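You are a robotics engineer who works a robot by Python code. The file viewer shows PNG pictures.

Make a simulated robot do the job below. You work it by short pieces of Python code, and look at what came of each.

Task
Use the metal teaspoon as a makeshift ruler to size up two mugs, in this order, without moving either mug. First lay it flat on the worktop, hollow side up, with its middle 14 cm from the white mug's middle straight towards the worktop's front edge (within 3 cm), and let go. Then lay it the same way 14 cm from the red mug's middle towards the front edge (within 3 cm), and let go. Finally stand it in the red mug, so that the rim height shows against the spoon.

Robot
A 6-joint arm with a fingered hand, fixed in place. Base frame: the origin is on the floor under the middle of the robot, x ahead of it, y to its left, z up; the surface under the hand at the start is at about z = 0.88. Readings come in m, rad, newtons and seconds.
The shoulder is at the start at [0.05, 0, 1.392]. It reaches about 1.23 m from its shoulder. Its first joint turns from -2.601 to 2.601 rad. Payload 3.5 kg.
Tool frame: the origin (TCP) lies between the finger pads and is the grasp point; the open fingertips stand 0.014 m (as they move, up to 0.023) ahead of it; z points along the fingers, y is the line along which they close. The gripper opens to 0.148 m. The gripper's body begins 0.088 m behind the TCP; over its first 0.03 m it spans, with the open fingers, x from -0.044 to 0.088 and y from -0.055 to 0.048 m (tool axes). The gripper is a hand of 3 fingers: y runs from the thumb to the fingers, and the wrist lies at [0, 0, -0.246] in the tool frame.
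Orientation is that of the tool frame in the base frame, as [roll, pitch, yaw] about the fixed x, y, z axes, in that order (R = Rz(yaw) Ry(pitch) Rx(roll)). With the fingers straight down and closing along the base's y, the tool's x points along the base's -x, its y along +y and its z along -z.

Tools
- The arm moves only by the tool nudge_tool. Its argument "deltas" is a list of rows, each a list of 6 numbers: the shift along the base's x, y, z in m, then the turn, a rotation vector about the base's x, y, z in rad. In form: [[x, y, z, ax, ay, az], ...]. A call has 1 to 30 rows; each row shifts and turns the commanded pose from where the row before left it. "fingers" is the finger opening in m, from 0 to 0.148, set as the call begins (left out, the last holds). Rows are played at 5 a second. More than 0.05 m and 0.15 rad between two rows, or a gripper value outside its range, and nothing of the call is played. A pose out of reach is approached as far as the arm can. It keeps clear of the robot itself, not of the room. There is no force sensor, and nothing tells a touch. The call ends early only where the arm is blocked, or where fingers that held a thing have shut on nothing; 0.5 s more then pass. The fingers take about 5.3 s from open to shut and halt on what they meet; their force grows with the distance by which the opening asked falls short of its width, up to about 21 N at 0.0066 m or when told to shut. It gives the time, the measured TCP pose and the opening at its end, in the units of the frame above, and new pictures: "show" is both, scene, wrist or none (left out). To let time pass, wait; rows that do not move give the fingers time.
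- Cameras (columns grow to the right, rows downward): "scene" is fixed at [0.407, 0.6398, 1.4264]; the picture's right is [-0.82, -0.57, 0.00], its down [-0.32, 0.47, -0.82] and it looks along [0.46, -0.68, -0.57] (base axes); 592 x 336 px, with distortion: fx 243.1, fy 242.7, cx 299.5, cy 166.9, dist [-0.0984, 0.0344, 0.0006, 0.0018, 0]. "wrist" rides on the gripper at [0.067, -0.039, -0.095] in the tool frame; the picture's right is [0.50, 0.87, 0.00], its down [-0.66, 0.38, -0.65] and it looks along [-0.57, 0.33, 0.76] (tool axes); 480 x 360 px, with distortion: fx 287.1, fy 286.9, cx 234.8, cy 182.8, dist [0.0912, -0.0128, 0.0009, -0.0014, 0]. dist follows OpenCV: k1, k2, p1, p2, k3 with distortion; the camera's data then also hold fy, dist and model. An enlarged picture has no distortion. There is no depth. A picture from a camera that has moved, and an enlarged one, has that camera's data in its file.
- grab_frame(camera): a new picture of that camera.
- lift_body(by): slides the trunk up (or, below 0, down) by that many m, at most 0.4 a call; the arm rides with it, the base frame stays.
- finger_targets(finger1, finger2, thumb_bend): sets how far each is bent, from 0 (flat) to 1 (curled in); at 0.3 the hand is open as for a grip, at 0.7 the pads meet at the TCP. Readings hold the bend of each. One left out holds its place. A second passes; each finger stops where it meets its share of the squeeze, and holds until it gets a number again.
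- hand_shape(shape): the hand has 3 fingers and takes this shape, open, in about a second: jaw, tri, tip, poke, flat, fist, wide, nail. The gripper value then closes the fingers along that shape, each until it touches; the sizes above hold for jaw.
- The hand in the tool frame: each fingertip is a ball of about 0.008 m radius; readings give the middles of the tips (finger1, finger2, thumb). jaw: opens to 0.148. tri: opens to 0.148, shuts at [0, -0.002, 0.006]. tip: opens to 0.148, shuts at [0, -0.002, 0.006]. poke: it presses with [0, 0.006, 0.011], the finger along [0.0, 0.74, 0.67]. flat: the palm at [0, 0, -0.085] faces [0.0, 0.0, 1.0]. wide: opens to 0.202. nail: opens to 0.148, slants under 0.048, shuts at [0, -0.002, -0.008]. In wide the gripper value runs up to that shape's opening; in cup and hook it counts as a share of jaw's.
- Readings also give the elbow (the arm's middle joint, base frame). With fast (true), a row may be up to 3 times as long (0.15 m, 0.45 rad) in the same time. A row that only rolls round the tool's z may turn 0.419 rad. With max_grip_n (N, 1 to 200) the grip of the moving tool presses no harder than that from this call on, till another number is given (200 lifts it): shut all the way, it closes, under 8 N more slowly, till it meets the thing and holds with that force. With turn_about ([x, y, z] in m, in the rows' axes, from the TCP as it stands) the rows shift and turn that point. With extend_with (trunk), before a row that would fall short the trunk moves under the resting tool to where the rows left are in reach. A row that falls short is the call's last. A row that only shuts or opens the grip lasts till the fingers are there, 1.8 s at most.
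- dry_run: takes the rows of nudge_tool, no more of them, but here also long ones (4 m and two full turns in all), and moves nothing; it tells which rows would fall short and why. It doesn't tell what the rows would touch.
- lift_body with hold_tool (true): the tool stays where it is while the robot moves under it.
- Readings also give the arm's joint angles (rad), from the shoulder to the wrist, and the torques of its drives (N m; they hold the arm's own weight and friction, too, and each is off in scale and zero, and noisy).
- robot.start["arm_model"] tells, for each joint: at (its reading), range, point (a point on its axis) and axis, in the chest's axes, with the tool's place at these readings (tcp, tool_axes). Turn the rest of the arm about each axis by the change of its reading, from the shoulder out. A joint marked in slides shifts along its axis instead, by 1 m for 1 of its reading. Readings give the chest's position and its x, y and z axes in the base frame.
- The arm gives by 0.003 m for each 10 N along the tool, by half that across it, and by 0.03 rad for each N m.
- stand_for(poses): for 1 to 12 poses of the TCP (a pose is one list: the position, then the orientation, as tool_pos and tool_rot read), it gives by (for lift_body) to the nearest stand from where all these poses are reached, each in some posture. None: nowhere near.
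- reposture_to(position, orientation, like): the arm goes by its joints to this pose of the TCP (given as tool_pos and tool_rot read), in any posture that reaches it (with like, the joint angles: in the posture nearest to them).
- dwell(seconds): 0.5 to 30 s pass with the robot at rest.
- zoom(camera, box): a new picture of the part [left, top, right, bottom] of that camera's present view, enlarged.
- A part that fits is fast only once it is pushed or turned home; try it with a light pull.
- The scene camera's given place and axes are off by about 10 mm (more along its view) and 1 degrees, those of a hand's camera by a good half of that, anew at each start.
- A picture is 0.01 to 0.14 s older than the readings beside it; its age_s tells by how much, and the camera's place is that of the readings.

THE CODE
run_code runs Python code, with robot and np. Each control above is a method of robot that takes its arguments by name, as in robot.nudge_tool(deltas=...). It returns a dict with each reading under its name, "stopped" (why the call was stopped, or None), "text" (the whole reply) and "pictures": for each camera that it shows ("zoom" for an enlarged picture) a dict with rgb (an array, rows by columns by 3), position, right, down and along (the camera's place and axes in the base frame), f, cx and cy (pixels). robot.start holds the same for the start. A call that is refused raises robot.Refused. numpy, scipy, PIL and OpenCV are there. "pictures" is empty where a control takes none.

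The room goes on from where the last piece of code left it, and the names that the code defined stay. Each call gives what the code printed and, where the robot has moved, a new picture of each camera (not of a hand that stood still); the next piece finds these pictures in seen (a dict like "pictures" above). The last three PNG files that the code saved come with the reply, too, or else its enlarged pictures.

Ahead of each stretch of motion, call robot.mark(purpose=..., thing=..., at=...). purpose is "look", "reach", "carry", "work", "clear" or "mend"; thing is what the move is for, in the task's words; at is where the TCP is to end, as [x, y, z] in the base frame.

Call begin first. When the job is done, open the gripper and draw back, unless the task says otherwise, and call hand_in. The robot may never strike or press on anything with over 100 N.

Request:
begin()

```text
The code runs in /workdir/runs/start0.
t: 0.0
tool_pos: [0.1797, -0.6116, 1.1457]
tool_rot: [-3.141, 0.0, 3.14]
finger_gap: 0.1479
shape: jaw
bend: [0.3, 0.3, 0.3]
fingertips: [[0.0713, 0.0409, 0.0054], [-0.0715, 0.0414, 0.0055], [0.0003, -0.0815, 0.0054]]
joint angles: [1.361, 0.0, 0.089, 0.096, 0.0, -1.571, -2.932]
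joint torques: [-0.09, -0.02, -0.05, 0.04, -0.03, 0.02, 0.0]
elbow: [0.1608, -0.5136, 1.3902]
trunk travel left (down, up): [-0.907, 0.063]
chest position: [0.0001, 0.0003, 1.3918]
chest axes: [[1.0, -0.0004, 0.0], [0.0004, 1.0, 0.0001], [0.0, -0.0001, 1.0]]
at 0 s; pictures: scene, wrist
```

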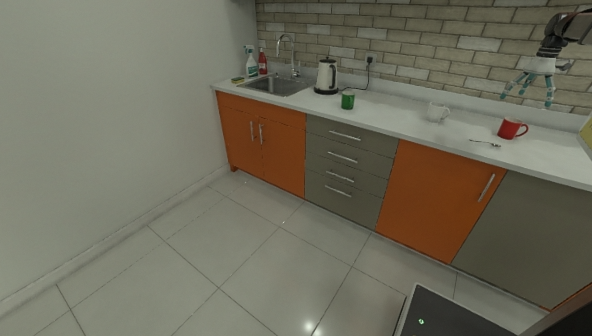

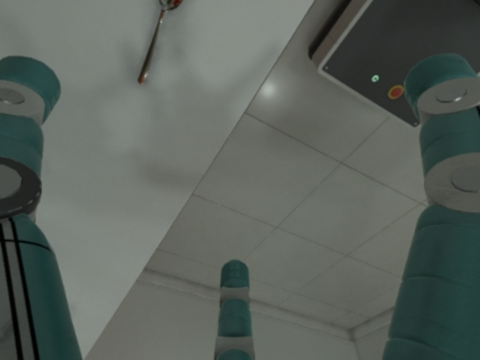

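```python
import json
s=robot.start
for k,v in s.items():
    if k not in('pictures','text'): print(k,v)
for c,p in s['pictures'].items():
    print(c,{k:v for k,v in p.items() if k!='rgb'})
z1=robot.zoom(camera='scene',box=[410,80,560,170])
z2=robot.zoom(camera='scene',box=[455,105,545,160])
z3=robot.zoom(camera='wrist',box=[100,0,240,105])
for z in (z1,z2,z3):
    print({k:(v if k!='rgb' else v.shape) for k,v in z['pictures']['zoom'].items()})
```

```text
stopped None
t 0.0
tool_pos [0.1797, -0.6116, 1.1457]
tool_rot [-3.141, 0.0, 3.14]
finger_gap 0.1479
shape jaw
bend [0.3, 0.3, 0.3]
fingertips [[0.0713, 0.0409, 0.0054], [-0.0715, 0.0414, 0.0055], [0.0003, -0.0815, 0.0054]]
joint angles [1.361, 0.0, 0.089, 0.096, 0.0, -1.571, -2.932]
joint torques [-0.09, -0.02, -0.05, 0.04, -0.03, 0.02, 0.0]
elbow [0.1608, -0.5136, 1.3902]
trunk travel left (down, up) [-0.907, 0.063]
chest position [0.0001, 0.0003, 1.3918]
chest axes [[1.0, -0.0004, 0.0], [0.0004, 1.0, 0.0001], [0.0, -0.0001, 1.0]]
arm_model {'at': [1.36171, 0.0, 0.08971, 0.09547, -0.00017, -1.5708, -2.93198], 'range': [[-2.56563, 2.56563], [0.0, 0.0], [0.0, 0.27925], [0.0, 0.27925], [-2.86234, 2.86234], [-2.00713, 2.00713], [-3.00197, 3.00197]], 'point': [[0.05, 0.0001, -0.1099], [0.05, 0.0001, 0.0001], [0.1351, -0.4007, 0.0001], [0.1591, -0.5136, 0.0001], [0.1591, -0.5136, 0.0001], [0.1798, -0.6114, 0.0001], [0.1798, -0.6115, -0.0649]], 'axis': [[0.0, -0.0001, -1.0], [0.0, 0.0, 0.0], [0.2077, -0.9782, 0.0001], [0.2077, -0.9782, 0.0001], [0.2077, -0.9782, 0.0001], [-0.9782, -0.2076, 0.0002], [-0.0002, -0.0001, -1.0]], 'slides': [False, False, True, True, False, False, False], 'tcp': [0.1798, -0.6115, -0.2456], 'tool_axes': [[-1.0, 0.0005, 0.0002], [0.0005, 1.0, -0.0001], [-0.0002, -0.0001, -1.0]]}
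scene {'position': array([0.407 , 0.6398, 1.4264]), 'right': array([-0.8243, -0.5662,  0.    ]), 'down': array([-0.3248,  0.4728, -0.8191]), 'along': array([ 0.4638, -0.6752, -0.5736]), 'f': 243.1, 'cx': 299.5, 'cy': 166.9, 'fy': 242.7, 'dist': array([-0.0984,  0.0344,  0.0006,  0.0018,  0.    ]), 'model': 'radial', 'age_s': 0.044}
wrist {'position': array([ 0.1109, -0.6503,  1.2418]), 'right': array([-5.00e-01,  8.66e-01, -5.00e-04]), 'down': array([0.655 , 0.3785, 0.6539]), 'along': array([ 0.5666,  0.3266, -0.7565]), 'f': 287.1, 'cx': 234.8, 'cy': 182.8, 'fy': 286.9, 'dist': array([ 0.0912, -0.0128,  0.0009, -0.0014,  0.    ]), 'model': 'radial', 'age_s': 0.04}
{'position': array([0.407 , 0.6398, 1.4264]), 'right': array([-0.8243, -0.5662,  0.    ]), 'down': array([-0.3248,  0.4728, -0.8191]), 'along': array([ 0.4638, -0.6752, -0.5736]), 'f': 841.7, 'cx': -380.6, 'cy': 323.5, 'age_s': 0.044, 'rgb': (335, 592, 3)}
{'position': array([0.407 , 0.6398, 1.4264]), 'right': array([-0.8243, -0.5662,  0.    ]), 'down': array([-0.3248,  0.4728, -0.8191]), 'along': array([ 0.4638, -0.6752, -0.5736]), 'f': 1371.9, 'cx': -897.3, 'cy': 375.3, 'age_s': 0.044, 'rgb': (335, 592, 3)}
{'position': array([ 0.1109, -0.6503,  1.2418]), 'right': array([-5.00e-01,  8.66e-01, -5.00e-04]), 'down': array([0.655 , 0.3785, 0.6539]), 'along': array([ 0.5666,  0.3266, -0.7565]), 'f': 1008.8, 'cx': 461.5, 'cy': 624.2, 'age_s': 0.04, 'rgb': (358, 480, 3)}
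at 0 s; pictures: 002_zoom.png, 003_zoom.png, 004_zoom.png
```

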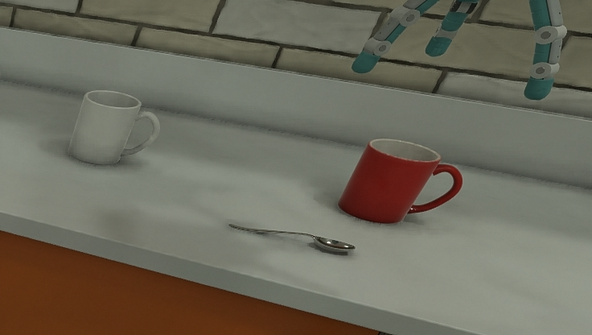

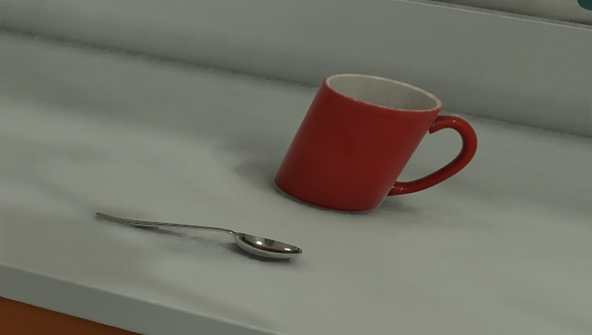

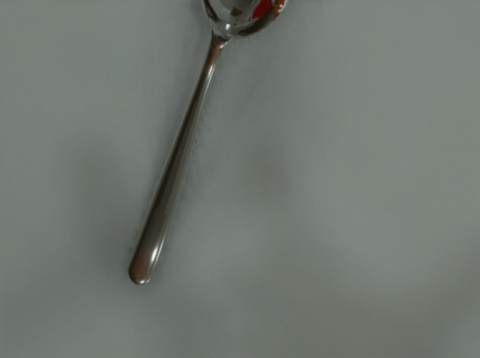

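```python
import cv2
from PIL import Image
from scipy.spatial.transform import Rotation as Rot
def ray(p,u,v):
    if 'dist' in p and p.get('dist') is not None:
        K=np.array([[p['f'],0,p['cx']],[0,p.get('fy',p['f']),p['cy']],[0,0,1]])
        x,y=cv2.undistortPoints(np.array([[[u,v]]],float),K,np.array(p['dist'],float))[0,0]
    else:
        x,y=(u-p['cx'])/p['f'],(v-p['cy'])/p['f']
    d=x*np.array(p['right'])+y*np.array(p['down'])+np.array(p['along'])
    return np.array(p['position']),d/np.linalg.norm(d)
def onz(p,u,v,z):
    o,d=ray(p,u,v); return o+d*(z-o[2])/d[2]
def proj(p,X):
    X=np.atleast_2d(X)-np.array(p['position'])
    c=np.stack([X@p['right'],X@p['down'],X@p['along']],1)
    K=np.array([[p['f'],0,p['cx']],[0,p.get('fy',p['f']),p['cy']],[0,0,1]])
    return cv2.projectPoints(c,np.zeros(3),np.zeros(3),K,np.array(p.get('dist',np.zeros(5)),float))[0][:,0]
def tri(rs):
    A=np.zeros((3,3));b=np.zeros(3)
    for o,d in rs:
        M=np.eye(3)-np.outer(d,d);A+=M;b+=M@o
    X=np.linalg.solve(A,b)
    return X,[np.linalg.norm(np.cross(X-o,d)) for o,d in rs]
np.set_printoptions(precision=4,suppress=True)
Z1,Z2,Z3=[z['pictures']['zoom'] for z in (z1,z2,z3)]
S0=s['pictures']['scene'];W0=s['pictures']['wrist']
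print('handle end',onz(Z2,96,215,.885),onz(Z3,138,284,.885),tri([ray(Z2,96,215),ray(Z3,138,284)]))
print('neck',onz(Z2,234,233,.89),onz(Z3,220,37,.89),tri([ray(Z2,234,233),ray(Z3,220,37)]))
print('tip',onz(Z2,302,251,.89))
print('edge scene',onz(Z1,0,212,.88),onz(Z1,440,329,.88))
print('edge wrist',onz(W0,313,0,.88),onz(W0,245,112,.88),onz(W0,144,268,.88),onz(W0,87,355,.88))
za=robot.zoom(camera='scene',box=[415,95,465,128])['pictures']['zoom']
zb=robot.zoom(camera='scene',box=[488,110,538,144])['pictures']['zoom']
zc=robot.zoom(camera='scene',box=[480,40,592,120])['pictures']['zoom']
```

```text
handle end [ 0.2993 -0.6521  0.885 ] [ 0.2957 -0.6791  0.885 ] (array([ 0.2988, -0.6793,  0.8748]), [np.float64(0.0020393636304355083), np.float64(0.0020393636304358604)])
neck [ 0.2069 -0.6678  0.89  ] [ 0.2053 -0.6816  0.89  ] (array([ 0.2057, -0.6818,  0.8846]), [np.float64(0.0009779489037433078), np.float64(0.0009779489037431992)])
tip [ 0.1628 -0.6631  0.89  ]
edge scene [ 0.5645 -0.5278  0.88  ] [ 0.0843 -0.5155  0.88  ]
edge wrist [ 0.1209 -0.5498  0.88  ] [ 0.264 -0.546  0.88 ] [ 0.6949 -0.5428  0.88  ] [ 1.2315 -0.538   0.88  ]
at 0 s; pictures: 005_zoom.png, 006_zoom.png, 007_zoom.png
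```

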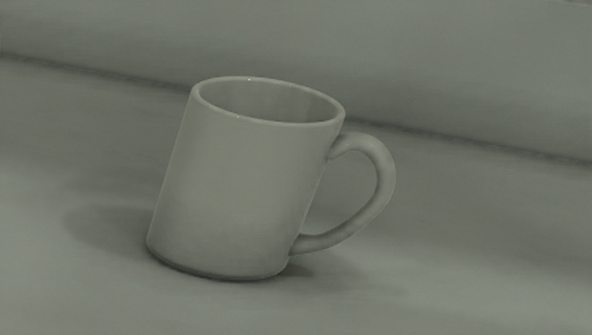

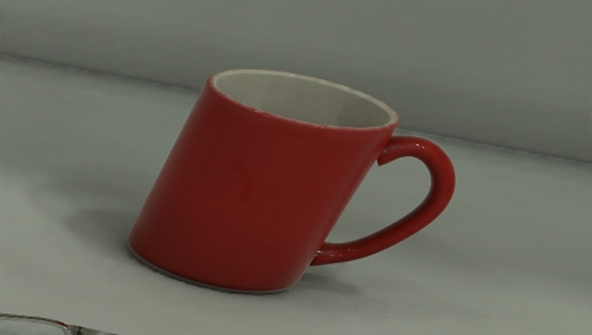

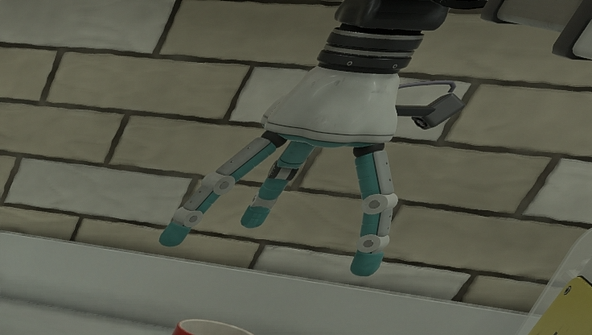

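```python
def Rm(rpy): return Rot.from_euler('xyz',rpy).as_matrix()
def tips(r): return np.array(r['tool_pos'])+np.array(r['fingertips'])@Rm(r['tool_rot']).T
T=tips(s);print(T);print(proj(zc,T)); print(proj(W0,T))
def show(p,pts=None,name='a.png',sc=2,box=None):
    im=np.ascontiguousarray(p['rgb']); im=cv2.resize(im,None,fx=sc,fy=sc,interpolation=cv2.INTER_CUBIC)
    if pts is not None:
        for u,v in pts: cv2.circle(im,(int(round((u+.5)*sc-.5)),int(round((v+.5)*sc-.5))),2,(255,255,0),-1)
    if box: im=im[box[1]*sc:box[3]*sc,box[0]*sc:box[2]*sc]
    Image.fromarray(im).save(name)
zd=robot.zoom(camera='scene',box=[494,76,560,116])['pictures']['zoom']
show(zd,proj(zd,T),'a.png'); print(proj(zd,T),zd['f'])
show(W0,proj(W0,T),'b.png')
```

```text
[[ 0.1085 -0.5706  1.1403]
 [ 0.2513 -0.5703  1.1402]
 [ 0.1793 -0.6931  1.1403]]
[[378.5094 257.1345]
 [182.4382 229.122 ]
 [264.8884 210.4166]]
[[443.2109  70.8052]
 [233.3866 271.2532]
 [ 22.349   70.5144]]
[[501.833  215.7421]
 [112.4629 160.1132]
 [276.1975 122.967 ]] 1854.0
at 0 s; pictures: a.png, b.png
```

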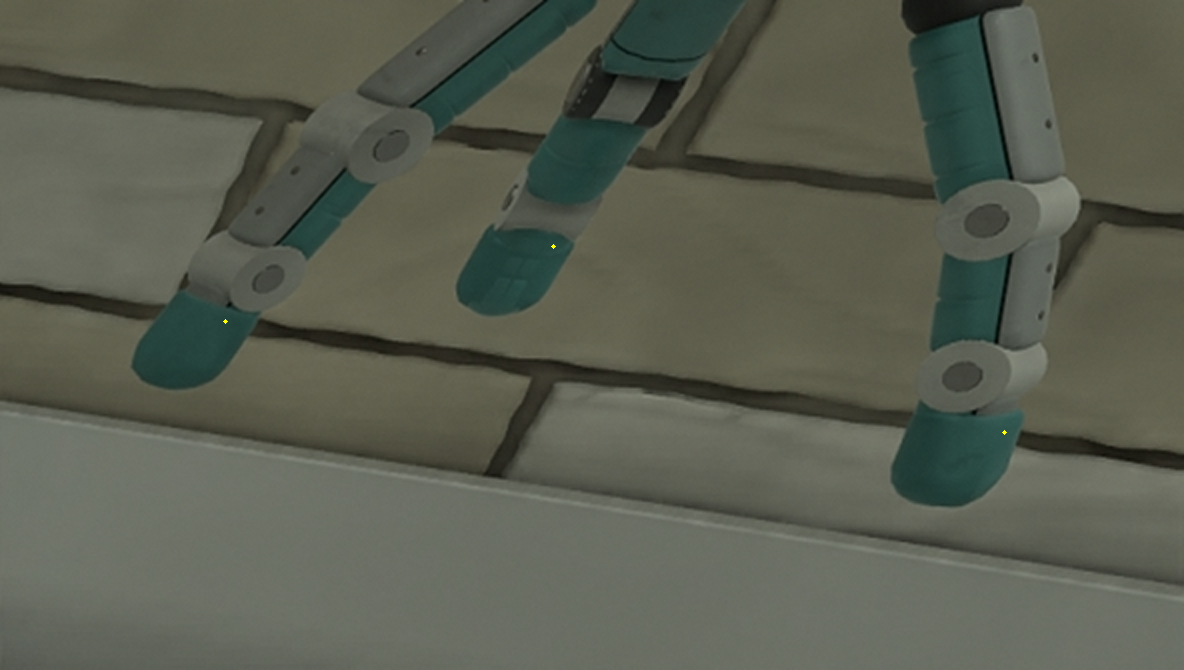

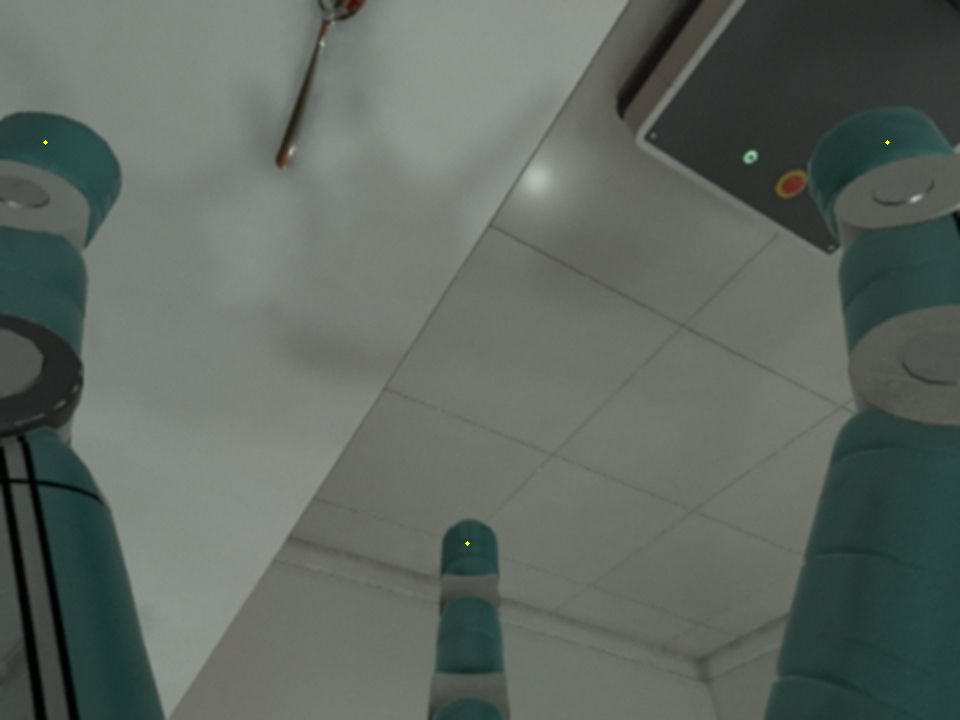

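```python
from scipy.optimize import least_squares
def adj(p,d):
    q=dict(p);R=Rot.from_rotvec(d[3:]).as_matrix()
    q['position']=np.array(p['position'])+d[:3]
    for k in('right','down','along'): q[k]=R@np.array(p[k])
    return q
obs_t=np.array([[471.5,235],[87.5,177.5],[248.5,141]])
def res(x):
    d=x[:6];he=x[6:9];ne=x[9:12];zt=x[12];ey=x[13];es=x[14]
    r=[d[:3]/.01,d[3:]/.015,((proj(adj(zd,d),T)-obs_t)/2.5).ravel()]
    r+=[((proj(adj(Z2,d),[he,ne])-[[96,215],[234,233]])/2).ravel(),((proj(Z3,[he,ne])-[[138,284],[220,37]])/12).ravel()]
    r+=[[(zt-.88)/.005,(he[2]-zt-.003)/.002]]
    for P in (onz(adj(Z1,d),0,212,zt),onz(adj(Z1,d),440,329,zt)): r.append([(P[1]-ey-es*P[0])/.003])
    for uv in((313,0),(245,112),(144,268)):
        P=onz(W0,*uv,zt); r.append([(P[1]-ey-es*P[0])/.005])
    return np.concatenate(r)
f=least_squares(res,np.r_[np.zeros(6),.297,-.68,.883,.205,-.68,.89,.88,-.55,0]);print(f.x,f.cost)
dS=f.x[:6];zt=f.x[12]
def circ(c,r,z,n=720):
    a=np.linspace(0,2*np.pi,n,endpoint=False);return np.c_[c[0]+r*np.cos(a),c[1]+r*np.sin(a),np.full(n,z)]
def dist_c(p,pts,c,r,z):
    P=proj(p,circ(c,r,z,180));out=[]
    for q in np.array(pts,float):
        i=np.argmin(((P-q)**2).sum(1));t=P[(i+1)%len(P)]-P[i-1];t/=np.linalg.norm(t);e=q-P[i];out.append(t[0]*e[1]-t[1]*e[0])
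    return np.array(out)
rimW=[(191,91),(210,78),(245,75),(290,82),(325,94),(345,112),(330,123),(300,126),(240,118),(205,105)]
botW=[(147,247),(165,264),(200,277),(240,281),(270,277)]
rimR=[(209,81),(225,70),(260,69),(310,77),(360,92),(398,118),(385,128),(350,130),(300,123),(250,109),(220,94)]
botR=[(129,247),(150,267),(190,283),(240,293),(280,291)]
mug={}
for n,p,rim,bot,c0 in(('w',za,rimW,botW,(.5,-.8)),('r',zb,rimR,botR,(.18,-.8))):
    q=adj(p,dS)
    c0=onz(q,*np.mean(rim,0),zt+.09)[:2]
    g=least_squares(lambda x:np.r_[dist_c(q,rim,x[:2],x[2],zt+x[3]),dist_c(q,bot,x[:2],x[4],zt+.001),(x[4]-x[2]+.002)/.002],[*c0,.04,.09,.038],diff_step=1e-3)
    print(n,g.x,g.cost);mug[n]=g.x
print('tip',onz(adj(Z2,dS),302,251,zt+.012))
ze=robot.zoom(camera='scene',box=[520,100,592,190])['pictures']['zoom']
zf=robot.zoom(camera='scene',box=[463,131,507,156])['pictures']['zoom']
zg=robot.zoom(camera='scene',box=[500,0,592,90])['pictures']['zoom']
```

```text
[-0.005  -0.0018 -0.0002 -0.0065  0.0064  0.0003  0.2899 -0.6795  0.8843
  0.1987 -0.6791  0.8977  0.88   -0.5435 -0.0042] 4.354987413065672
w [ 0.487  -0.8312  0.0397  0.0956  0.0354] 2.9695155574634704
r [ 0.1282 -0.85    0.039   0.0958  0.035 ] 1.5919961536251575
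tip [ 0.1511 -0.688   0.892 ]
at 0 s; pictures: 009_zoom.png, 010_zoom.png, 011_zoom.png
```

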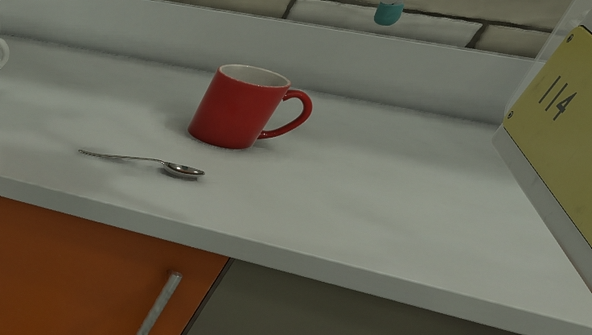

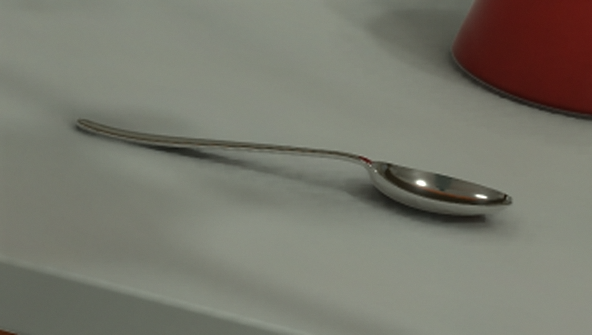

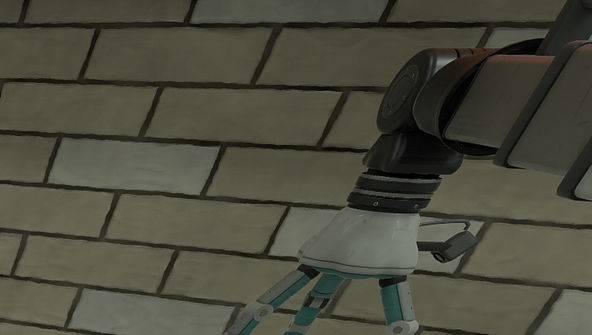

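```python
q=adj(ze,dS);print('side wall',onz(q,494,140,.88),onz(q,590,310,.88))
cmd={'p':np.array(s['tool_pos']),'R':Rm([np.pi,0,np.pi])}
R0=cmd['R'].copy()
def Rz(a):return Rot.from_rotvec([0,0,a]).as_matrix()
def Rx(a):return Rot.from_rotvec([a,0,0]).as_matrix()
def Ry(a):return Rot.from_rotvec([0,a,0]).as_matrix()
def rows_from(poses,p=None,R=None):
    p=cmd['p'] if p is None else p;R=cmd['R'] if R is None else R;out=[]
    for P,Q in poses:
        out.append([*map(float,np.array(P)-p),*map(float,Rot.from_matrix(Q@R.T).as_rotvec())]);p=np.array(P);R=Q
    return out
def line(P,Q,n,ease=True,p=None,R=None):
    p=cmd['p'] if p is None else p;R=cmd['R'] if R is None else R
    rv=Rot.from_matrix(Q@R.T).as_rotvec();o=[]
    for i in range(1,n+1):
        t=i/n
        if ease:t=.5*t+.5*(3*t*t-2*t**3)
        o.append((p+(np.array(P)-p)*t,Rot.from_rotvec(rv*t).as_matrix()@R))
    return o
log=[]
def brief(r):
    for k in('stopped','t','tool_pos','tool_rot','finger_gap','bend','fingertips','joint angles','joint torques','chest position'):print(k,r.get(k),end='; ')
    print()
def play(poses,**kw):
    r=robot.nudge_tool(deltas=rows_from(poses),**kw)
    cmd['p'],cmd['R']=np.array(poses[-1][0]),poses[-1][1];log.append(r);brief(r);print('cmd',cmd['p']);return r
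Rs=Rm(s['tool_rot'])
camT={k:Rs.T@np.array(W0[k]) for k in('right','down','along')};camT['position']=Rs.T@(W0['position']-np.array(s['tool_pos']))
def wcam(p,R):
    q=dict(W0)
    for k in('right','down','along'):q[k]=R@camT[k]
    q['position']=p+R@camT['position'];return q
pts=np.array([[.487,-.831,.976],[.487,-.831,.88],[.128,-.85,.976],[.128,-.85,.88],[.29,-.68,.885],[.15,-.68,.89]])
Pa=np.array([.225,-.681,.985])
for t in(.3,.4,.5,.6,.7,.8,1):
    p=cmd['p']+(Pa-cmd['p'])*t;print(t,proj(wcam(p,Rz(-np.pi*t)@R0),pts).round().tolist())
RB=Rz(-np.pi)@R0
ps=line((cmd['p']+Pa)/2,Rz(-np.pi/2)@R0,11,False);ps+=line(Pa,RB,11,False,*ps[-1])
print(robot.dry_run(deltas=rows_from(ps))['text'])
RF=Rx(-1.3)@Rz(-np.pi/2)@RB;print(RF)
print(robot.dry_run(deltas=rows_from([ps[10],ps[-1],([.225,-.68,.885],RB),([.49,-.69,.885],RB),([.13,-.71,.885],RB),([.13,-.75,1.1],Rz(-np.pi/2)@RB),([.128,-.85,1.12],RF),([.128,-.85,1.0],RF)]))['text'])
```

```text
side wall [-0.1984 -1.0779  0.88  ] [-0.1805 -0.596   0.88  ]
0.3 [[193.0, 302.0], [199.0, 249.0], [-64.0, 103.0], [11.0, 61.0], [231.0, 134.0], [166.0, 12.0]]
0.4 [[269.0, 311.0], [263.0, 255.0], [-1.0, 177.0], [53.0, 123.0], [261.0, 132.0], [164.0, 32.0]]
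0.5 [[350.0, 310.0], [331.0, 249.0], [59.0, 229.0], [97.0, 167.0], [289.0, 121.0], [163.0, 52.0]]
0.6 [[449.0, 296.0], [407.0, 228.0], [116.0, 264.0], [141.0, 198.0], [313.0, 101.0], [163.0, 72.0]]
0.7 [[586.0, 263.0], [500.0, 186.0], [171.0, 290.0], [185.0, 219.0], [330.0, 73.0], [165.0, 93.0]]
0.8 [[805.0, 184.0], [626.0, 105.0], [228.0, 308.0], [229.0, 231.0], [335.0, 39.0], [169.0, 115.0]]
1 [[-176590.0, 84087.0], [746.0, -183.0], [354.0, 329.0], [324.0, 234.0], [291.0, -22.0], [187.0, 163.0]]
would fall short: row 1, 2, 3, 4, 5, 6, 7, 8, 9, 10, 11, 12, 13, 14, 15, 16, 17, 18, 19, 20, 21, 22 (row 1: the arm can't take that pose from this posture; short by 0.008 m and 0.087 rad; no clear posture reaches the last pose from here; with extend_with the robot looks for a place from which the rows are in reach)
fingertips at the last pose, as now bent (base frame): [[0.297, -0.723, 0.98], [0.155, -0.723, 0.98], [0.226, -0.6, 0.98]]
[[ 0.     -1.     -0.    ]
 [-0.2675  0.     -0.9636]
 [ 0.9636  0.     -0.2675]]
would fall short: row 1, 2, 3, 4, 5, 6, 7, 8 (row 1: the arm can't take that pose from this posture; short by 0.09 m and 1.518 rad; no clear posture reaches the last pose from here; with extend_with the robot looks for a place from which the rows are in reach)
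fingertips at the last pose, as now bent (base frame): [[0.087, -0.875, 1.067], [0.087, -0.837, 0.93], [0.21, -0.856, 0.999]]
at 0 s; pictures: scene, wrist
```

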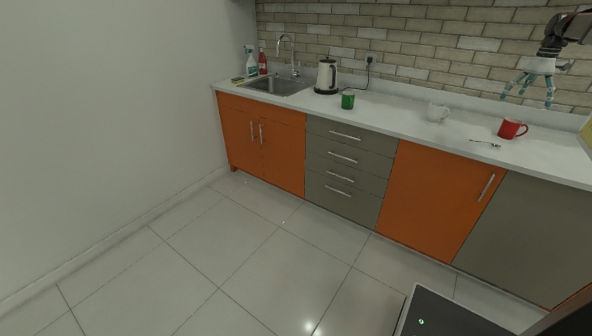

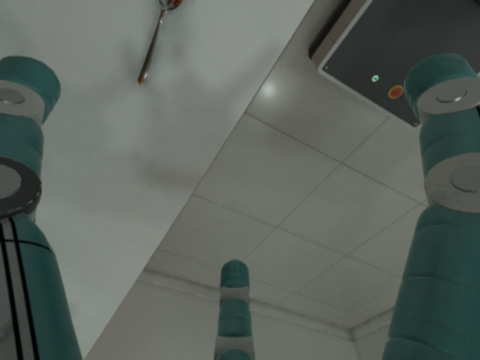

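```python
for name,rows in dict(down=[[0,0,-.01,0,0,0]]*10,cw=[[0,0,0,0,0,-.14]]*22,ccw=[[0,0,0,0,0,.14]]*10,xy=[[.01,-.01,0,0,0,0]]*5,down1=[[0,0,-.002,0,0,0]]*10,up=[[0,0,.01,0,0,0]]*5).items():
    print(name,robot.dry_run(deltas=rows)['text'])
try: print(robot.dry_run(deltas=rows_from(ps),extend_with='trunk')['text'])
except Exception as e: print(e)
print(robot.stand_for(poses=[[.225,-.68,.885,np.pi,0,0]])['text'])
print(robot.stand_for(poses=[[.225,-.68,.885,np.pi,0,0],[.225,-.68,.985,np.pi,0,0]])['text'])
print([m for m in dir(robot) if not m.startswith('_')])
```

```text
down would fall short: row 1, 2, 3, 4, 5, 6, 7, 8, 9, 10 (row 1: the arm can't take that pose from this posture; short by 0.01 m and 0.0 rad; the last pose is in reach with the trunk moved by -0.1 m; with extend_with the robot looks for a place from which the rows are in reach)
fingertips at the last pose, as now bent (base frame): [[0.109, -0.571, 1.04], [0.251, -0.571, 1.04], [0.18, -0.694, 1.04]]
cw every row is in reach
fingertips at the last pose, as now bent (base frame): [[0.253, -0.648, 1.14], [0.111, -0.657, 1.14], [0.175, -0.53, 1.14]]
ccw would fall short: row 1, 2, 3, 4, 5, 6, 7, 8, 9, 10 (row 1: joint 6 at its end (1 is at the shoulder); short by 0.001 m and 0.052 rad; another posture of the arm reaches the last pose; with extend_with the robot looks for a place from which the rows are in reach)
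fingertips at the last pose, as now bent (base frame): [[0.127, -0.674, 1.14], [0.151, -0.535, 1.14], [0.261, -0.626, 1.14]]
xy every row is in reach
fingertips at the last pose, as now bent (base frame): [[0.159, -0.621, 1.14], [0.301, -0.621, 1.14], [0.23, -0.744, 1.14]]
down1 would fall short: row 2, 4, 6, 8, 10 (row 2: the arm can't take that pose from this posture; short by 0.004 m and 0.0 rad; no clear posture reaches the last pose from here; with extend_with the robot looks for a place from which the rows are in reach)
fingertips at the last pose, as now bent (base frame): [[0.109, -0.571, 1.12], [0.251, -0.571, 1.12], [0.18, -0.694, 1.12]]
up would fall short: row 1, 2, 3, 4, 5 (row 1: the arm can't take that pose from this posture; short by 0.01 m and 0.0 rad; the last pose is in reach with the trunk moved by 0.05 m; with extend_with the robot looks for a place from which the rows are in reach)
fingertips at the last pose, as now bent (base frame): [[0.109, -0.571, 1.19], [0.251, -0.571, 1.19], [0.18, -0.694, 1.19]]
would fall short: row 1, 2, 3, 4, 5, 6, 7, 8, 9, 10, 11, 12, 13, 14, 15, 16, 17, 18, 19, 20, 21, 22 (row 1: the arm can't take that pose from this posture; short by 0.008 m and 0.087 rad; no clear posture reaches the last pose from here; with extend_with the robot looks for a place from which the rows are in reach)
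fingertips at the last pose, as now bent (base frame): [[0.297, -0.723, 0.98], [0.155, -0.723, 0.98], [0.226, -0.6, 0.98]]
by: None
by: None
['Refused', 'start']
at 0 s; pictures: scene, wrist
```

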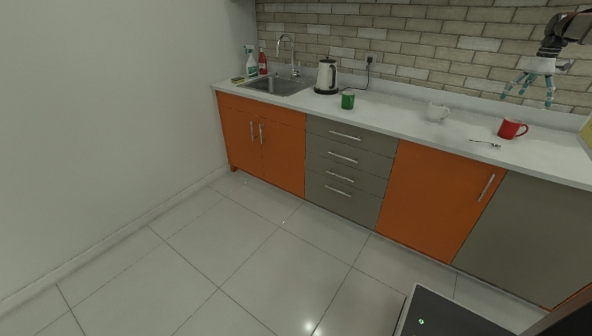

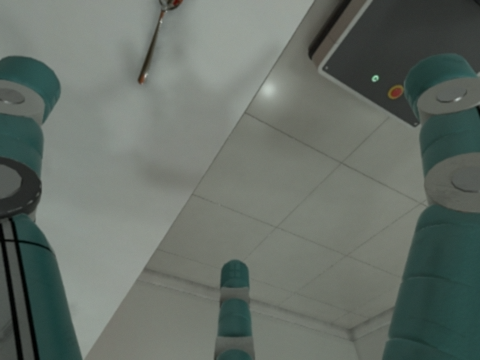

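```python
P0=cmd['p'].copy();Pa=np.array([.222,-.680,P0[2]])
for t in(.4,.5,.55,.6,.7,1):
    p=P0+(Pa-P0)*t;print(t,proj(wcam(p,Rz(-np.pi*t)@R0),pts).round().tolist())
ps1=line(P0+(Pa-P0)*.58,Rz(-np.pi*.58)@R0,13,False);ps2=line(Pa,RB,10,False,*ps1[-1])
print(robot.dry_run(deltas=rows_from(ps1+ps2))['text'])
```

```text
0.4 [[265.0, 272.0], [261.0, 226.0], [39.0, 139.0], [77.0, 99.0], [258.0, 108.0], [176.0, 17.0]]
0.5 [[334.0, 257.0], [320.0, 212.0], [93.0, 176.0], [118.0, 133.0], [281.0, 91.0], [178.0, 29.0]]
0.55 [[370.0, 245.0], [350.0, 199.0], [118.0, 189.0], [138.0, 145.0], [291.0, 79.0], [179.0, 35.0]]
0.6 [[408.0, 228.0], [380.0, 183.0], [142.0, 198.0], [158.0, 155.0], [298.0, 66.0], [181.0, 41.0]]
0.7 [[492.0, 177.0], [444.0, 133.0], [188.0, 210.0], [195.0, 166.0], [308.0, 36.0], [184.0, 52.0]]
1 [[787.0, -301.0], [621.0, -248.0], [314.0, 192.0], [301.0, 149.0], [270.0, -49.0], [205.0, 83.0]]
every row is in reach
fingertips at the last pose, as now bent (base frame): [[0.293, -0.722, 1.14], [0.151, -0.722, 1.14], [0.222, -0.599, 1.14]]
at 0 s; pictures: scene, wrist
```

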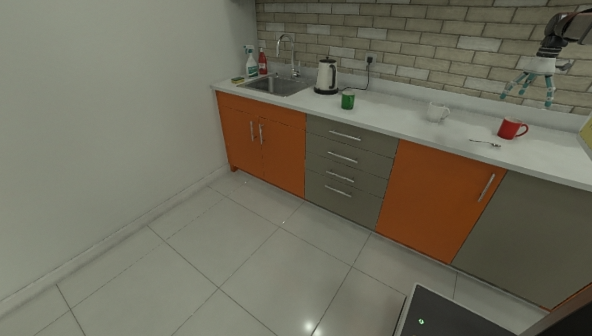

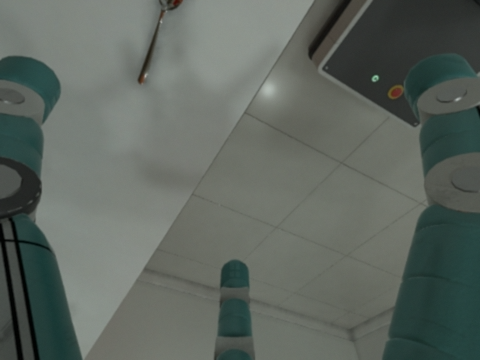

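```python
robot.mark(purpose='reach',thing='metal teaspoon',at=[.222,-.680,.885])
r=robot.hand_shape(shape='nail');brief(r)
ps1=line(P0+(Pa-P0)*.5,Rz(-np.pi*.5)@R0,11,False)
r1=play(ps1,show='both')
W1=r1['pictures']['wrist']
def zoomat(cam,p,X,w,h=None):
    u,v=proj(p,X)[0];H,W=p['rgb'].shape[:2];h=h or w*H/W
    l=int(np.clip(u-w/2,0,W-w));t=int(np.clip(v-h/2,0,H-h))
    return robot.zoom(camera=cam,box=[l,t,int(l+w),int(t+h)])['pictures']['zoom']
W1s=zoomat('wrist',W1,[.22,-.68,.888],140)
W1w=zoomat('wrist',W1,[.487,-.831,.93],110)
W1r=zoomat('wrist',W1,[.128,-.85,.93],150)
```

```text
stopped None; t 0.9; tool_pos [0.18, -0.6115, 1.1457]; tool_rot [-3.141, 0.0, 3.141]; finger_gap 0.1479; bend [0.3, 0.3, 0.3]; fingertips [[0.0713, 0.0409, 0.0054], [-0.0715, 0.0414, 0.0055], [0.0003, -0.0815, 0.0054]]; joint angles [1.361, 0.0, 0.089, 0.096, 0.0, -1.571, -2.932]; joint torques [0.24, -0.02, 0.21, 0.04, -0.01, 0.01, 0.05]; chest position [0.0001, 0.0003, 1.3918]; 
stopped None; t 3.5; tool_pos [0.2007, -0.6463, 1.1456]; tool_rot [-3.139, -0.003, 1.566]; finger_gap 0.1479; bend [0.3, 0.3, 0.3]; fingertips [[0.0713, 0.0409, 0.0054], [-0.0715, 0.0414, 0.0055], [0.0003, -0.0815, 0.0054]]; joint angles [1.34, 0.0, 0.11, 0.115, -0.002, -1.573, -1.337]; joint torques [-0.1, -0.02, -0.53, -0.38, -0.06, -0.05, 0.02]; chest position [0.0002, 0.0002, 1.3918]; 
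cmd [ 0.2009 -0.6458  1.1457]
at 4 s; pictures: scene, wrist, 029_zoom.png, 030_zoom.png, 031_zoom.png
```

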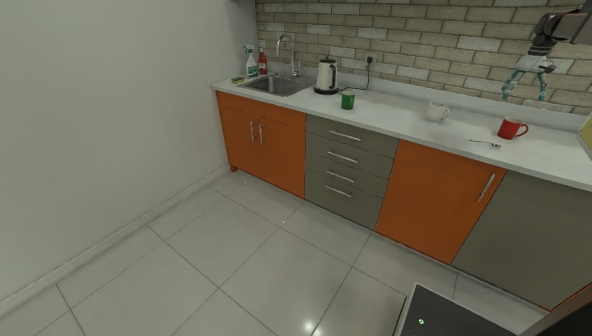

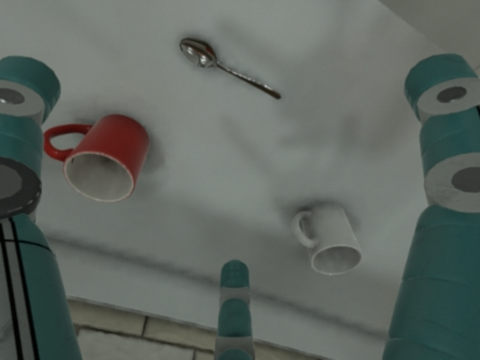

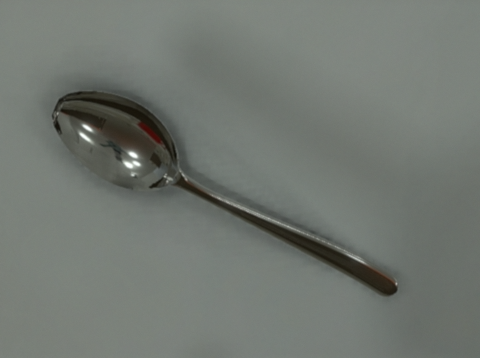

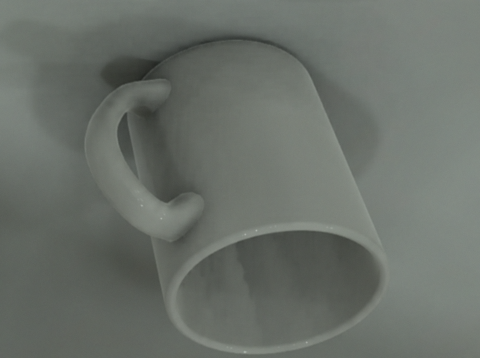

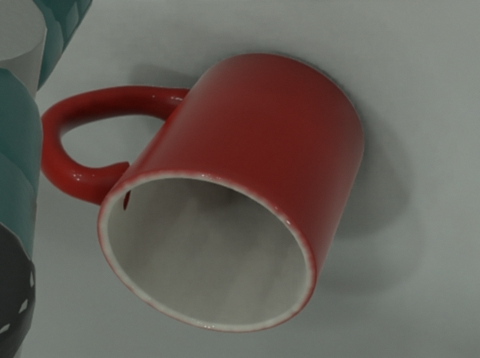

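```python
print('end',onz(W1s,397,290,.886),onz(Z3,138,284,.886),tri([ray(W1s,397,290),ray(Z3,138,284)]))
print('neck',onz(W1s,181,179,.892),onz(Z3,220,38,.892),tri([ray(W1s,181,179),ray(Z3,220,38)]))
print('tip',onz(W1s,54,107,.890))
rimW1=[(166,300),(180,268),(215,241),(260,226),(310,222),(355,232),(388,268),(378,302),(340,331),(290,350),(240,354),(195,342)]
botW1=[(160,64),(190,47),(235,39),(275,45),(300,61)]
rimR1=[(97,225),(108,193),(140,174),(185,170),(235,182),(285,213),(315,262),(306,305),(270,327),(225,332),(170,316),(120,276)]
botR1=[(215,65),(250,53),(290,58),(330,78),(358,112)]
for n,q,rim,bot in(('w',W1w,rimW1,botW1),('r',W1r,rimR1,botR1)):
    g=least_squares(lambda x:np.r_[dist_c(q,rim,x[:2],x[2],.88+x[3]),dist_c(q,bot,x[:2],x[4],.883),(x[4]-x[2]+.002)/.002],mug[n],diff_step=1e-3)
    print(n,g.x,g.cost)
```

```text
end [ 0.2919 -0.6874  0.886 ] [ 0.2952 -0.679   0.886 ] (array([ 0.279 , -0.6768,  0.9188]), [np.float64(0.0008191977446323293), np.float64(0.000819197744632455)])
neck [ 0.2017 -0.6898  0.892 ] [ 0.205  -0.6813  0.892 ] (array([ 0.1972, -0.6789,  0.9241]), [np.float64(0.0009077445300066529), np.float64(0.0009077445300067065)])
tip [ 0.1547 -0.6907  0.89  ]
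w [ 0.4922 -0.8372  0.0397  0.0937  0.0381] 11.736915104010915
r [ 0.1327 -0.8509  0.0394  0.0942  0.0369] 6.601588149356088
at 4 s; pictures: none, as the robot has not moved
```

```python
RB=Rz(-np.pi+.025)@R0
r2=play(line([.222,-.6833,P0[2]],RB,14,True),fingers=.022,show='both')
W2=r2['pictures']['wrist']
W2s=zoomat('wrist',W2,[.19,-.684,.888],140)
def lift(by,**kw):
    r=robot.lift_body(by=float(by),**kw);cmd['p']=cmd['p']+[0,0,by];log.append(r);brief(r);print('cmd',cmd['p']);return r
r3=lift(-.2)
W3=robot.grab_frame(camera='wrist')['pictures']['wrist']
W3s=zoomat('wrist',W3,[.21,-.684,.888],300)
S3=zoomat('scene',adj(S0,dS),[.21,-.684,.93],80)
print(r3['text'])
```

```text
stopped None; t 6.8; tool_pos [0.2234, -0.6822, 1.146]; tool_rot [3.141, 0.001, 0.026]; finger_gap 0.0225; bend [0.7, 0.7, 0.57]; fingertips [[0.0157, 0.0094, -0.0082], [-0.0158, 0.0095, -0.008], [-0.0002, -0.0188, -0.0088]]; joint angles [1.323, 0.0, 0.129, 0.134, 0.0, -1.571, 0.222]; joint torques [-0.15, -0.01, -0.34, -0.29, 0.04, 0.0, -0.04]; chest position [0.0001, 0.0003, 1.3918]; 
cmd [ 0.222  -0.6833  1.1457]
stopped None; t 9.5; tool_pos [0.2225, -0.6824, 0.9453]; tool_rot [3.141, 0.001, 0.026]; finger_gap 0.0221; bend [0.7, 0.7, 0.57]; fingertips [[0.0159, 0.0084, -0.0085], [-0.0156, 0.0086, -0.0077], [0.0001, -0.0189, -0.0079]]; joint angles [1.323, 0.0, 0.129, 0.134, 0.0, -1.571, 0.222]; joint torques [0.39, -0.01, 0.18, 0.34, 0.03, -0.02, -0.01]; chest position [-0.0003, -0.0006, 1.1921]; 
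cmd [ 0.222  -0.6833  0.9457]
t: 9.5
tool_pos: [0.2225, -0.6824, 0.9453]
tool_rot: [3.141, 0.001, 0.026]
finger_gap: 0.0221
shape: nail
bend: [0.7, 0.7, 0.57]
fingertips: [[0.0159, 0.0084, -0.0085], [-0.0156, 0.0086, -0.0077], [0.0001, -0.0189, -0.0079]]
joint angles: [1.323, 0.0, 0.129, 0.134, 0.0, -1.571, 0.222]
joint torques: [0.39, -0.01, 0.18, 0.34, 0.03, -0.02, -0.01]
elbow: [0.1961, -0.5835, 1.1893]
trunk travel left (down, up): [-0.707, 0.263]
chest position: [-0.0003, -0.0006, 1.1921]
chest axes: [[1.0, 0.0, 0.0], [0.0, 1.0, 0.0001], [0.0, -0.0001, 1.0]]
at 10 s; pictures: scene, wrist, 034_zoom.png, 037_zoom.png, 038_zoom.png
```

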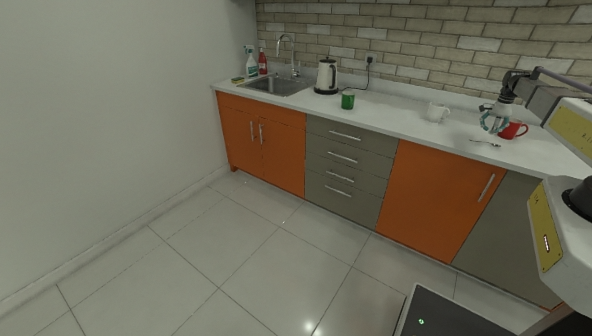

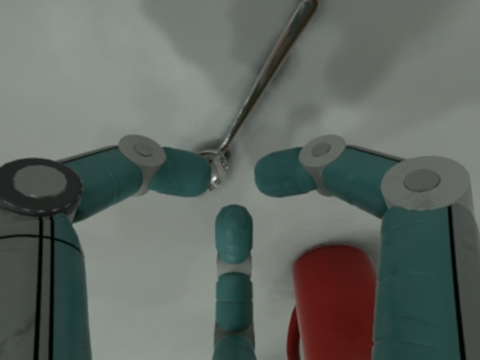

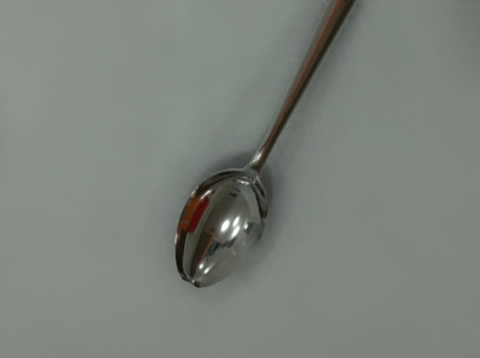

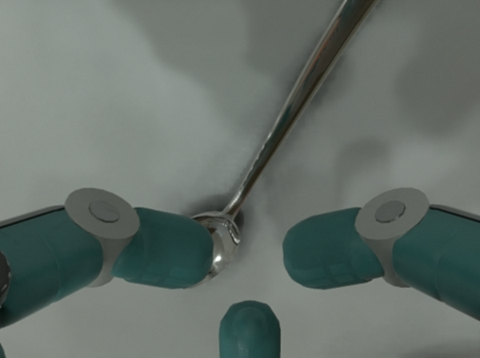

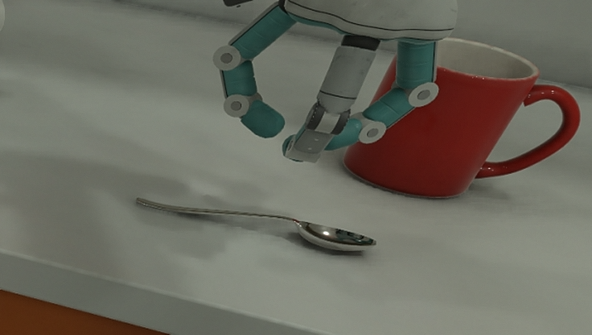

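```python
def adjw(p,d):
    C=np.stack([p['right'],p['down'],p['along']],1)
    return adj(p,np.r_[C@d[:3],C@d[3:]])
T3=tips(r3)
print(proj(W3s,T3),proj(adj(S3,dS),T3))
ob=[('w',Z3,0,(138,284)),('w',W1s,0,(397,290)),('w',Z3,1,(220,38)),('w',W1s,1,(180,178)),('w',W2s,1,(253,170)),('w',W3s,1,(227,215)),('w',W1s,2,(54,107)),('w',W2s,2,(190,285)),
('s',zf,0,(77,124)),('s',zf,1,(371,165)),('s',zf,2,(512,200))]
def res(x):
    ds=x[:6];dw=x[6:12];L=x[12:21].reshape(3,3);zt=x[21];ey,es=x[22:24];mw=x[24:26];mr=x[26:28];ra,h,rb=x[28:31]
    r=[ds[:3]/.01,ds[3:]/.015,dw[:3]/.004,dw[3:]/.008,((proj(adj(zd,ds),T)-obs_t)/3).ravel()]
    for c,p,i,uv in ob:
        q=adjw(p,dw) if c=='w' else adj(p,ds)
        dist=np.linalg.norm(L[i]-q['position'])
        r.append((proj(q,L[i])[0]-uv)/p['f']*dist/.001)
    r.append([(zt-.88)/.005])
    for P in (onz(adj(Z1,ds),0,212,zt),onz(adj(Z1,ds),440,329,zt)): r.append([(P[1]-ey-es*P[0])/.004])
    for uv in((313,0),(245,112),(144,268)):
        P=onz(adjw(W0,dw),*uv,zt); r.append([(P[1]-ey-es*P[0])/.003])
    for q,rim,bot,m in((adj(za,ds),rimW,botW,mw),(adj(zb,ds),rimR,botR,mr),(adjw(W1w,dw),rimW1,botW1,mw),(adjw(W1r,dw),rimR1,botR1,mr)):
        r.append(dist_c(q,rim,m,ra,zt+h)/5);r.append(dist_c(q,bot,m,rb,zt+.002)/5)
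    r.append(((proj(adjw(W3s,dw),T3)-[[320,255],[250,330],[177,251]])/8).ravel())
    return np.concatenate(r)
x0=np.r_[dS,np.zeros(6),.29,-.68,.886,.2,-.684,.892,.152,-.685,.89,.88,-.545,0,.487,-.831,.128,-.85,.04,.095,.037]
f=least_squares(res,x0,x_scale=.01);x=f.x;sd=np.sqrt(np.diag(np.linalg.inv(f.jac.T@f.jac)))
print(f.cost);print('ds',x[:6],'dw',x[6:12],sd[6:12]);print(x[12:21].reshape(3,3),sd[12:21]);print(x[21:],sd[21:])
dS2=x[:6];dW=x[6:12];BA=x.copy()
show(W3s,proj(adjw(W3s,dW),np.r_[T3,x[12:21].reshape(3,3),[[.2225,-.6824,.887]]]),'a.png')
show(S3,proj(adj(S3,dS2),np.r_[T3,x[12:21].reshape(3,3),[[.2225,-.6824,.887],[.2225,-.6824,.88]]]),'b.png')
```

```text
[[319.9749 240.1099]
 [253.2103 317.5464]
 [185.6985 238.5434]] [[265.3457 126.0391]
 [320.337  138.3761]
 [293.5441 147.4216]]
11.082908584831921
ds [-0.0046  0.0005  0.0096 -0.0002  0.0011 -0.0004] dw [ 0.0006 -0.0022 -0.0043  0.0051 -0.0026  0.0057] [0.0012 0.0012 0.0015 0.0034 0.0045 0.0048]
[[ 0.291  -0.683   0.8823]
 [ 0.1984 -0.6842  0.8925]
 [ 0.1526 -0.6849  0.8909]] [0.0008 0.001  0.0018 0.0005 0.0005 0.0016 0.0006 0.0008 0.0017]
[ 0.8778 -0.5471 -0.0041  0.489  -0.8335  0.129  -0.8461  0.0395  0.0961
  0.0362] [0.0019 0.0029 0.0082 0.0021 0.0027 0.0013 0.0017 0.0005 0.0013 0.0013]
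at 10 s; pictures: a.png, b.png
```

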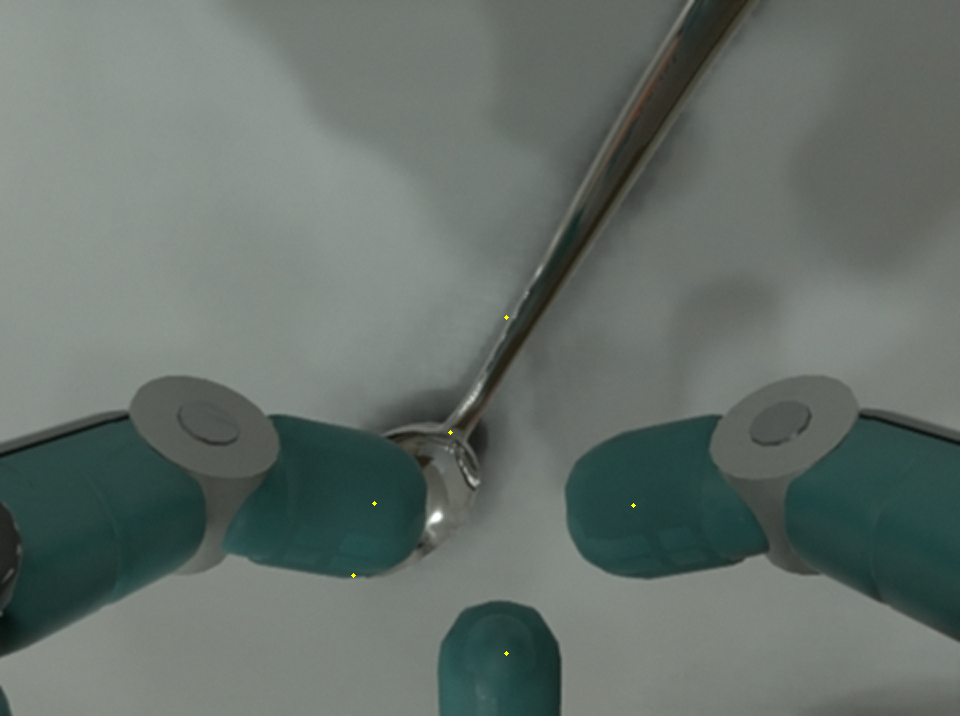

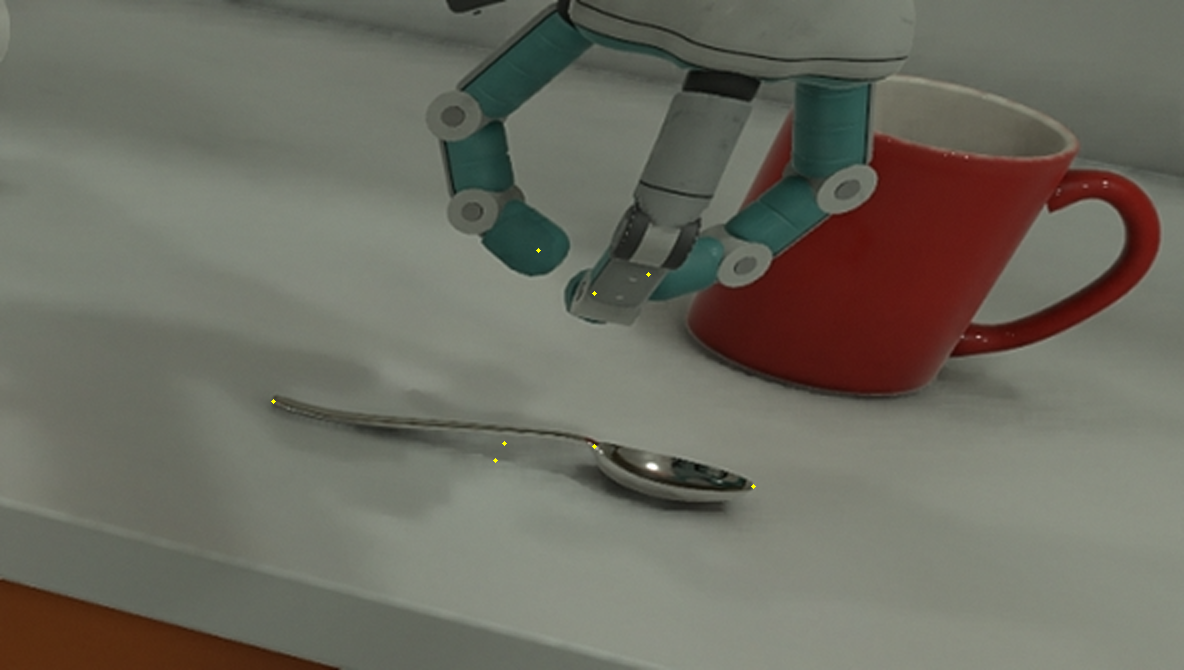

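```python
E,Nk,Tp=BA[12:21].reshape(3,3)
ax=(E-Tp)*[1,1,0];ax/=np.linalg.norm(ax);nrm=np.array([-ax[1],ax[0],0]);print(np.arctan2(ax[1],ax[0]),np.linalg.norm(E-Tp))
def onplane(p,u,v,P,n):
    o,d=ray(p,u,v);return o+d*((P-o)@n)/(d@n)
q=adj(zf,dS2)
for uv in[(78,123),(100,129),(130,136),(160,141),(190,144),(230,146),(270,149),(310,152),(340,156),(365,162),(450,215),(512,200)]:
    print(uv,onplane(q,*uv,Nk,nrm))
show(zf,None,'a.png',3,[60,90,400,200])
q=adjw(W3s,dW)
for a,b,z in[((341,0),(377,3),.884),((297,80),(319,92),.886),((265,138),(279,147),.889),((243,180),(253,187),.892)]:
    A,B=onz(q,*a,z),onz(q,*b,z);print(A,B,(A-B)@nrm)
S3b=zoomat('scene',adj(S0,dS2),[.222,-.684,.965],36)
show(S3b,proj(adj(S3b,dS2),T3),'b.png')
```

```text
0.013658318039510365 0.1386625585740166
(78, 123) [ 0.2907 -0.683   0.8825]
(100, 129) [ 0.283  -0.6831  0.8821]
(130, 136) [ 0.2727 -0.6832  0.8821]
(160, 141) [ 0.2628 -0.6833  0.8828]
(190, 144) [ 0.2534 -0.6835  0.8844]
(230, 146) [ 0.2411 -0.6836  0.8872]
(270, 149) [ 0.2289 -0.6838  0.8896]
(310, 152) [ 0.2169 -0.684   0.892 ]
(340, 156) [ 0.2076 -0.6841  0.8931]
(365, 162) [ 0.1996 -0.6842  0.893 ]
(450, 215) [ 0.1676 -0.6846  0.8799]
(512, 200) [ 0.153  -0.6848  0.8911]
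[ 0.2795 -0.6787  0.884 ] [ 0.2844 -0.6885  0.884 ] 0.009852267862757627
[ 0.2537 -0.6804  0.886 ] [ 0.2543 -0.6889  0.886 ] 0.008554477336674067
[ 0.2322 -0.6814  0.889 ] [ 0.2319 -0.6875  0.889 ] 0.006067894620560849
[ 0.2153 -0.6825  0.892 ] [ 0.2147 -0.6871  0.892 ] 0.004657374100483202
at 10 s; pictures: a.png, b.png
```

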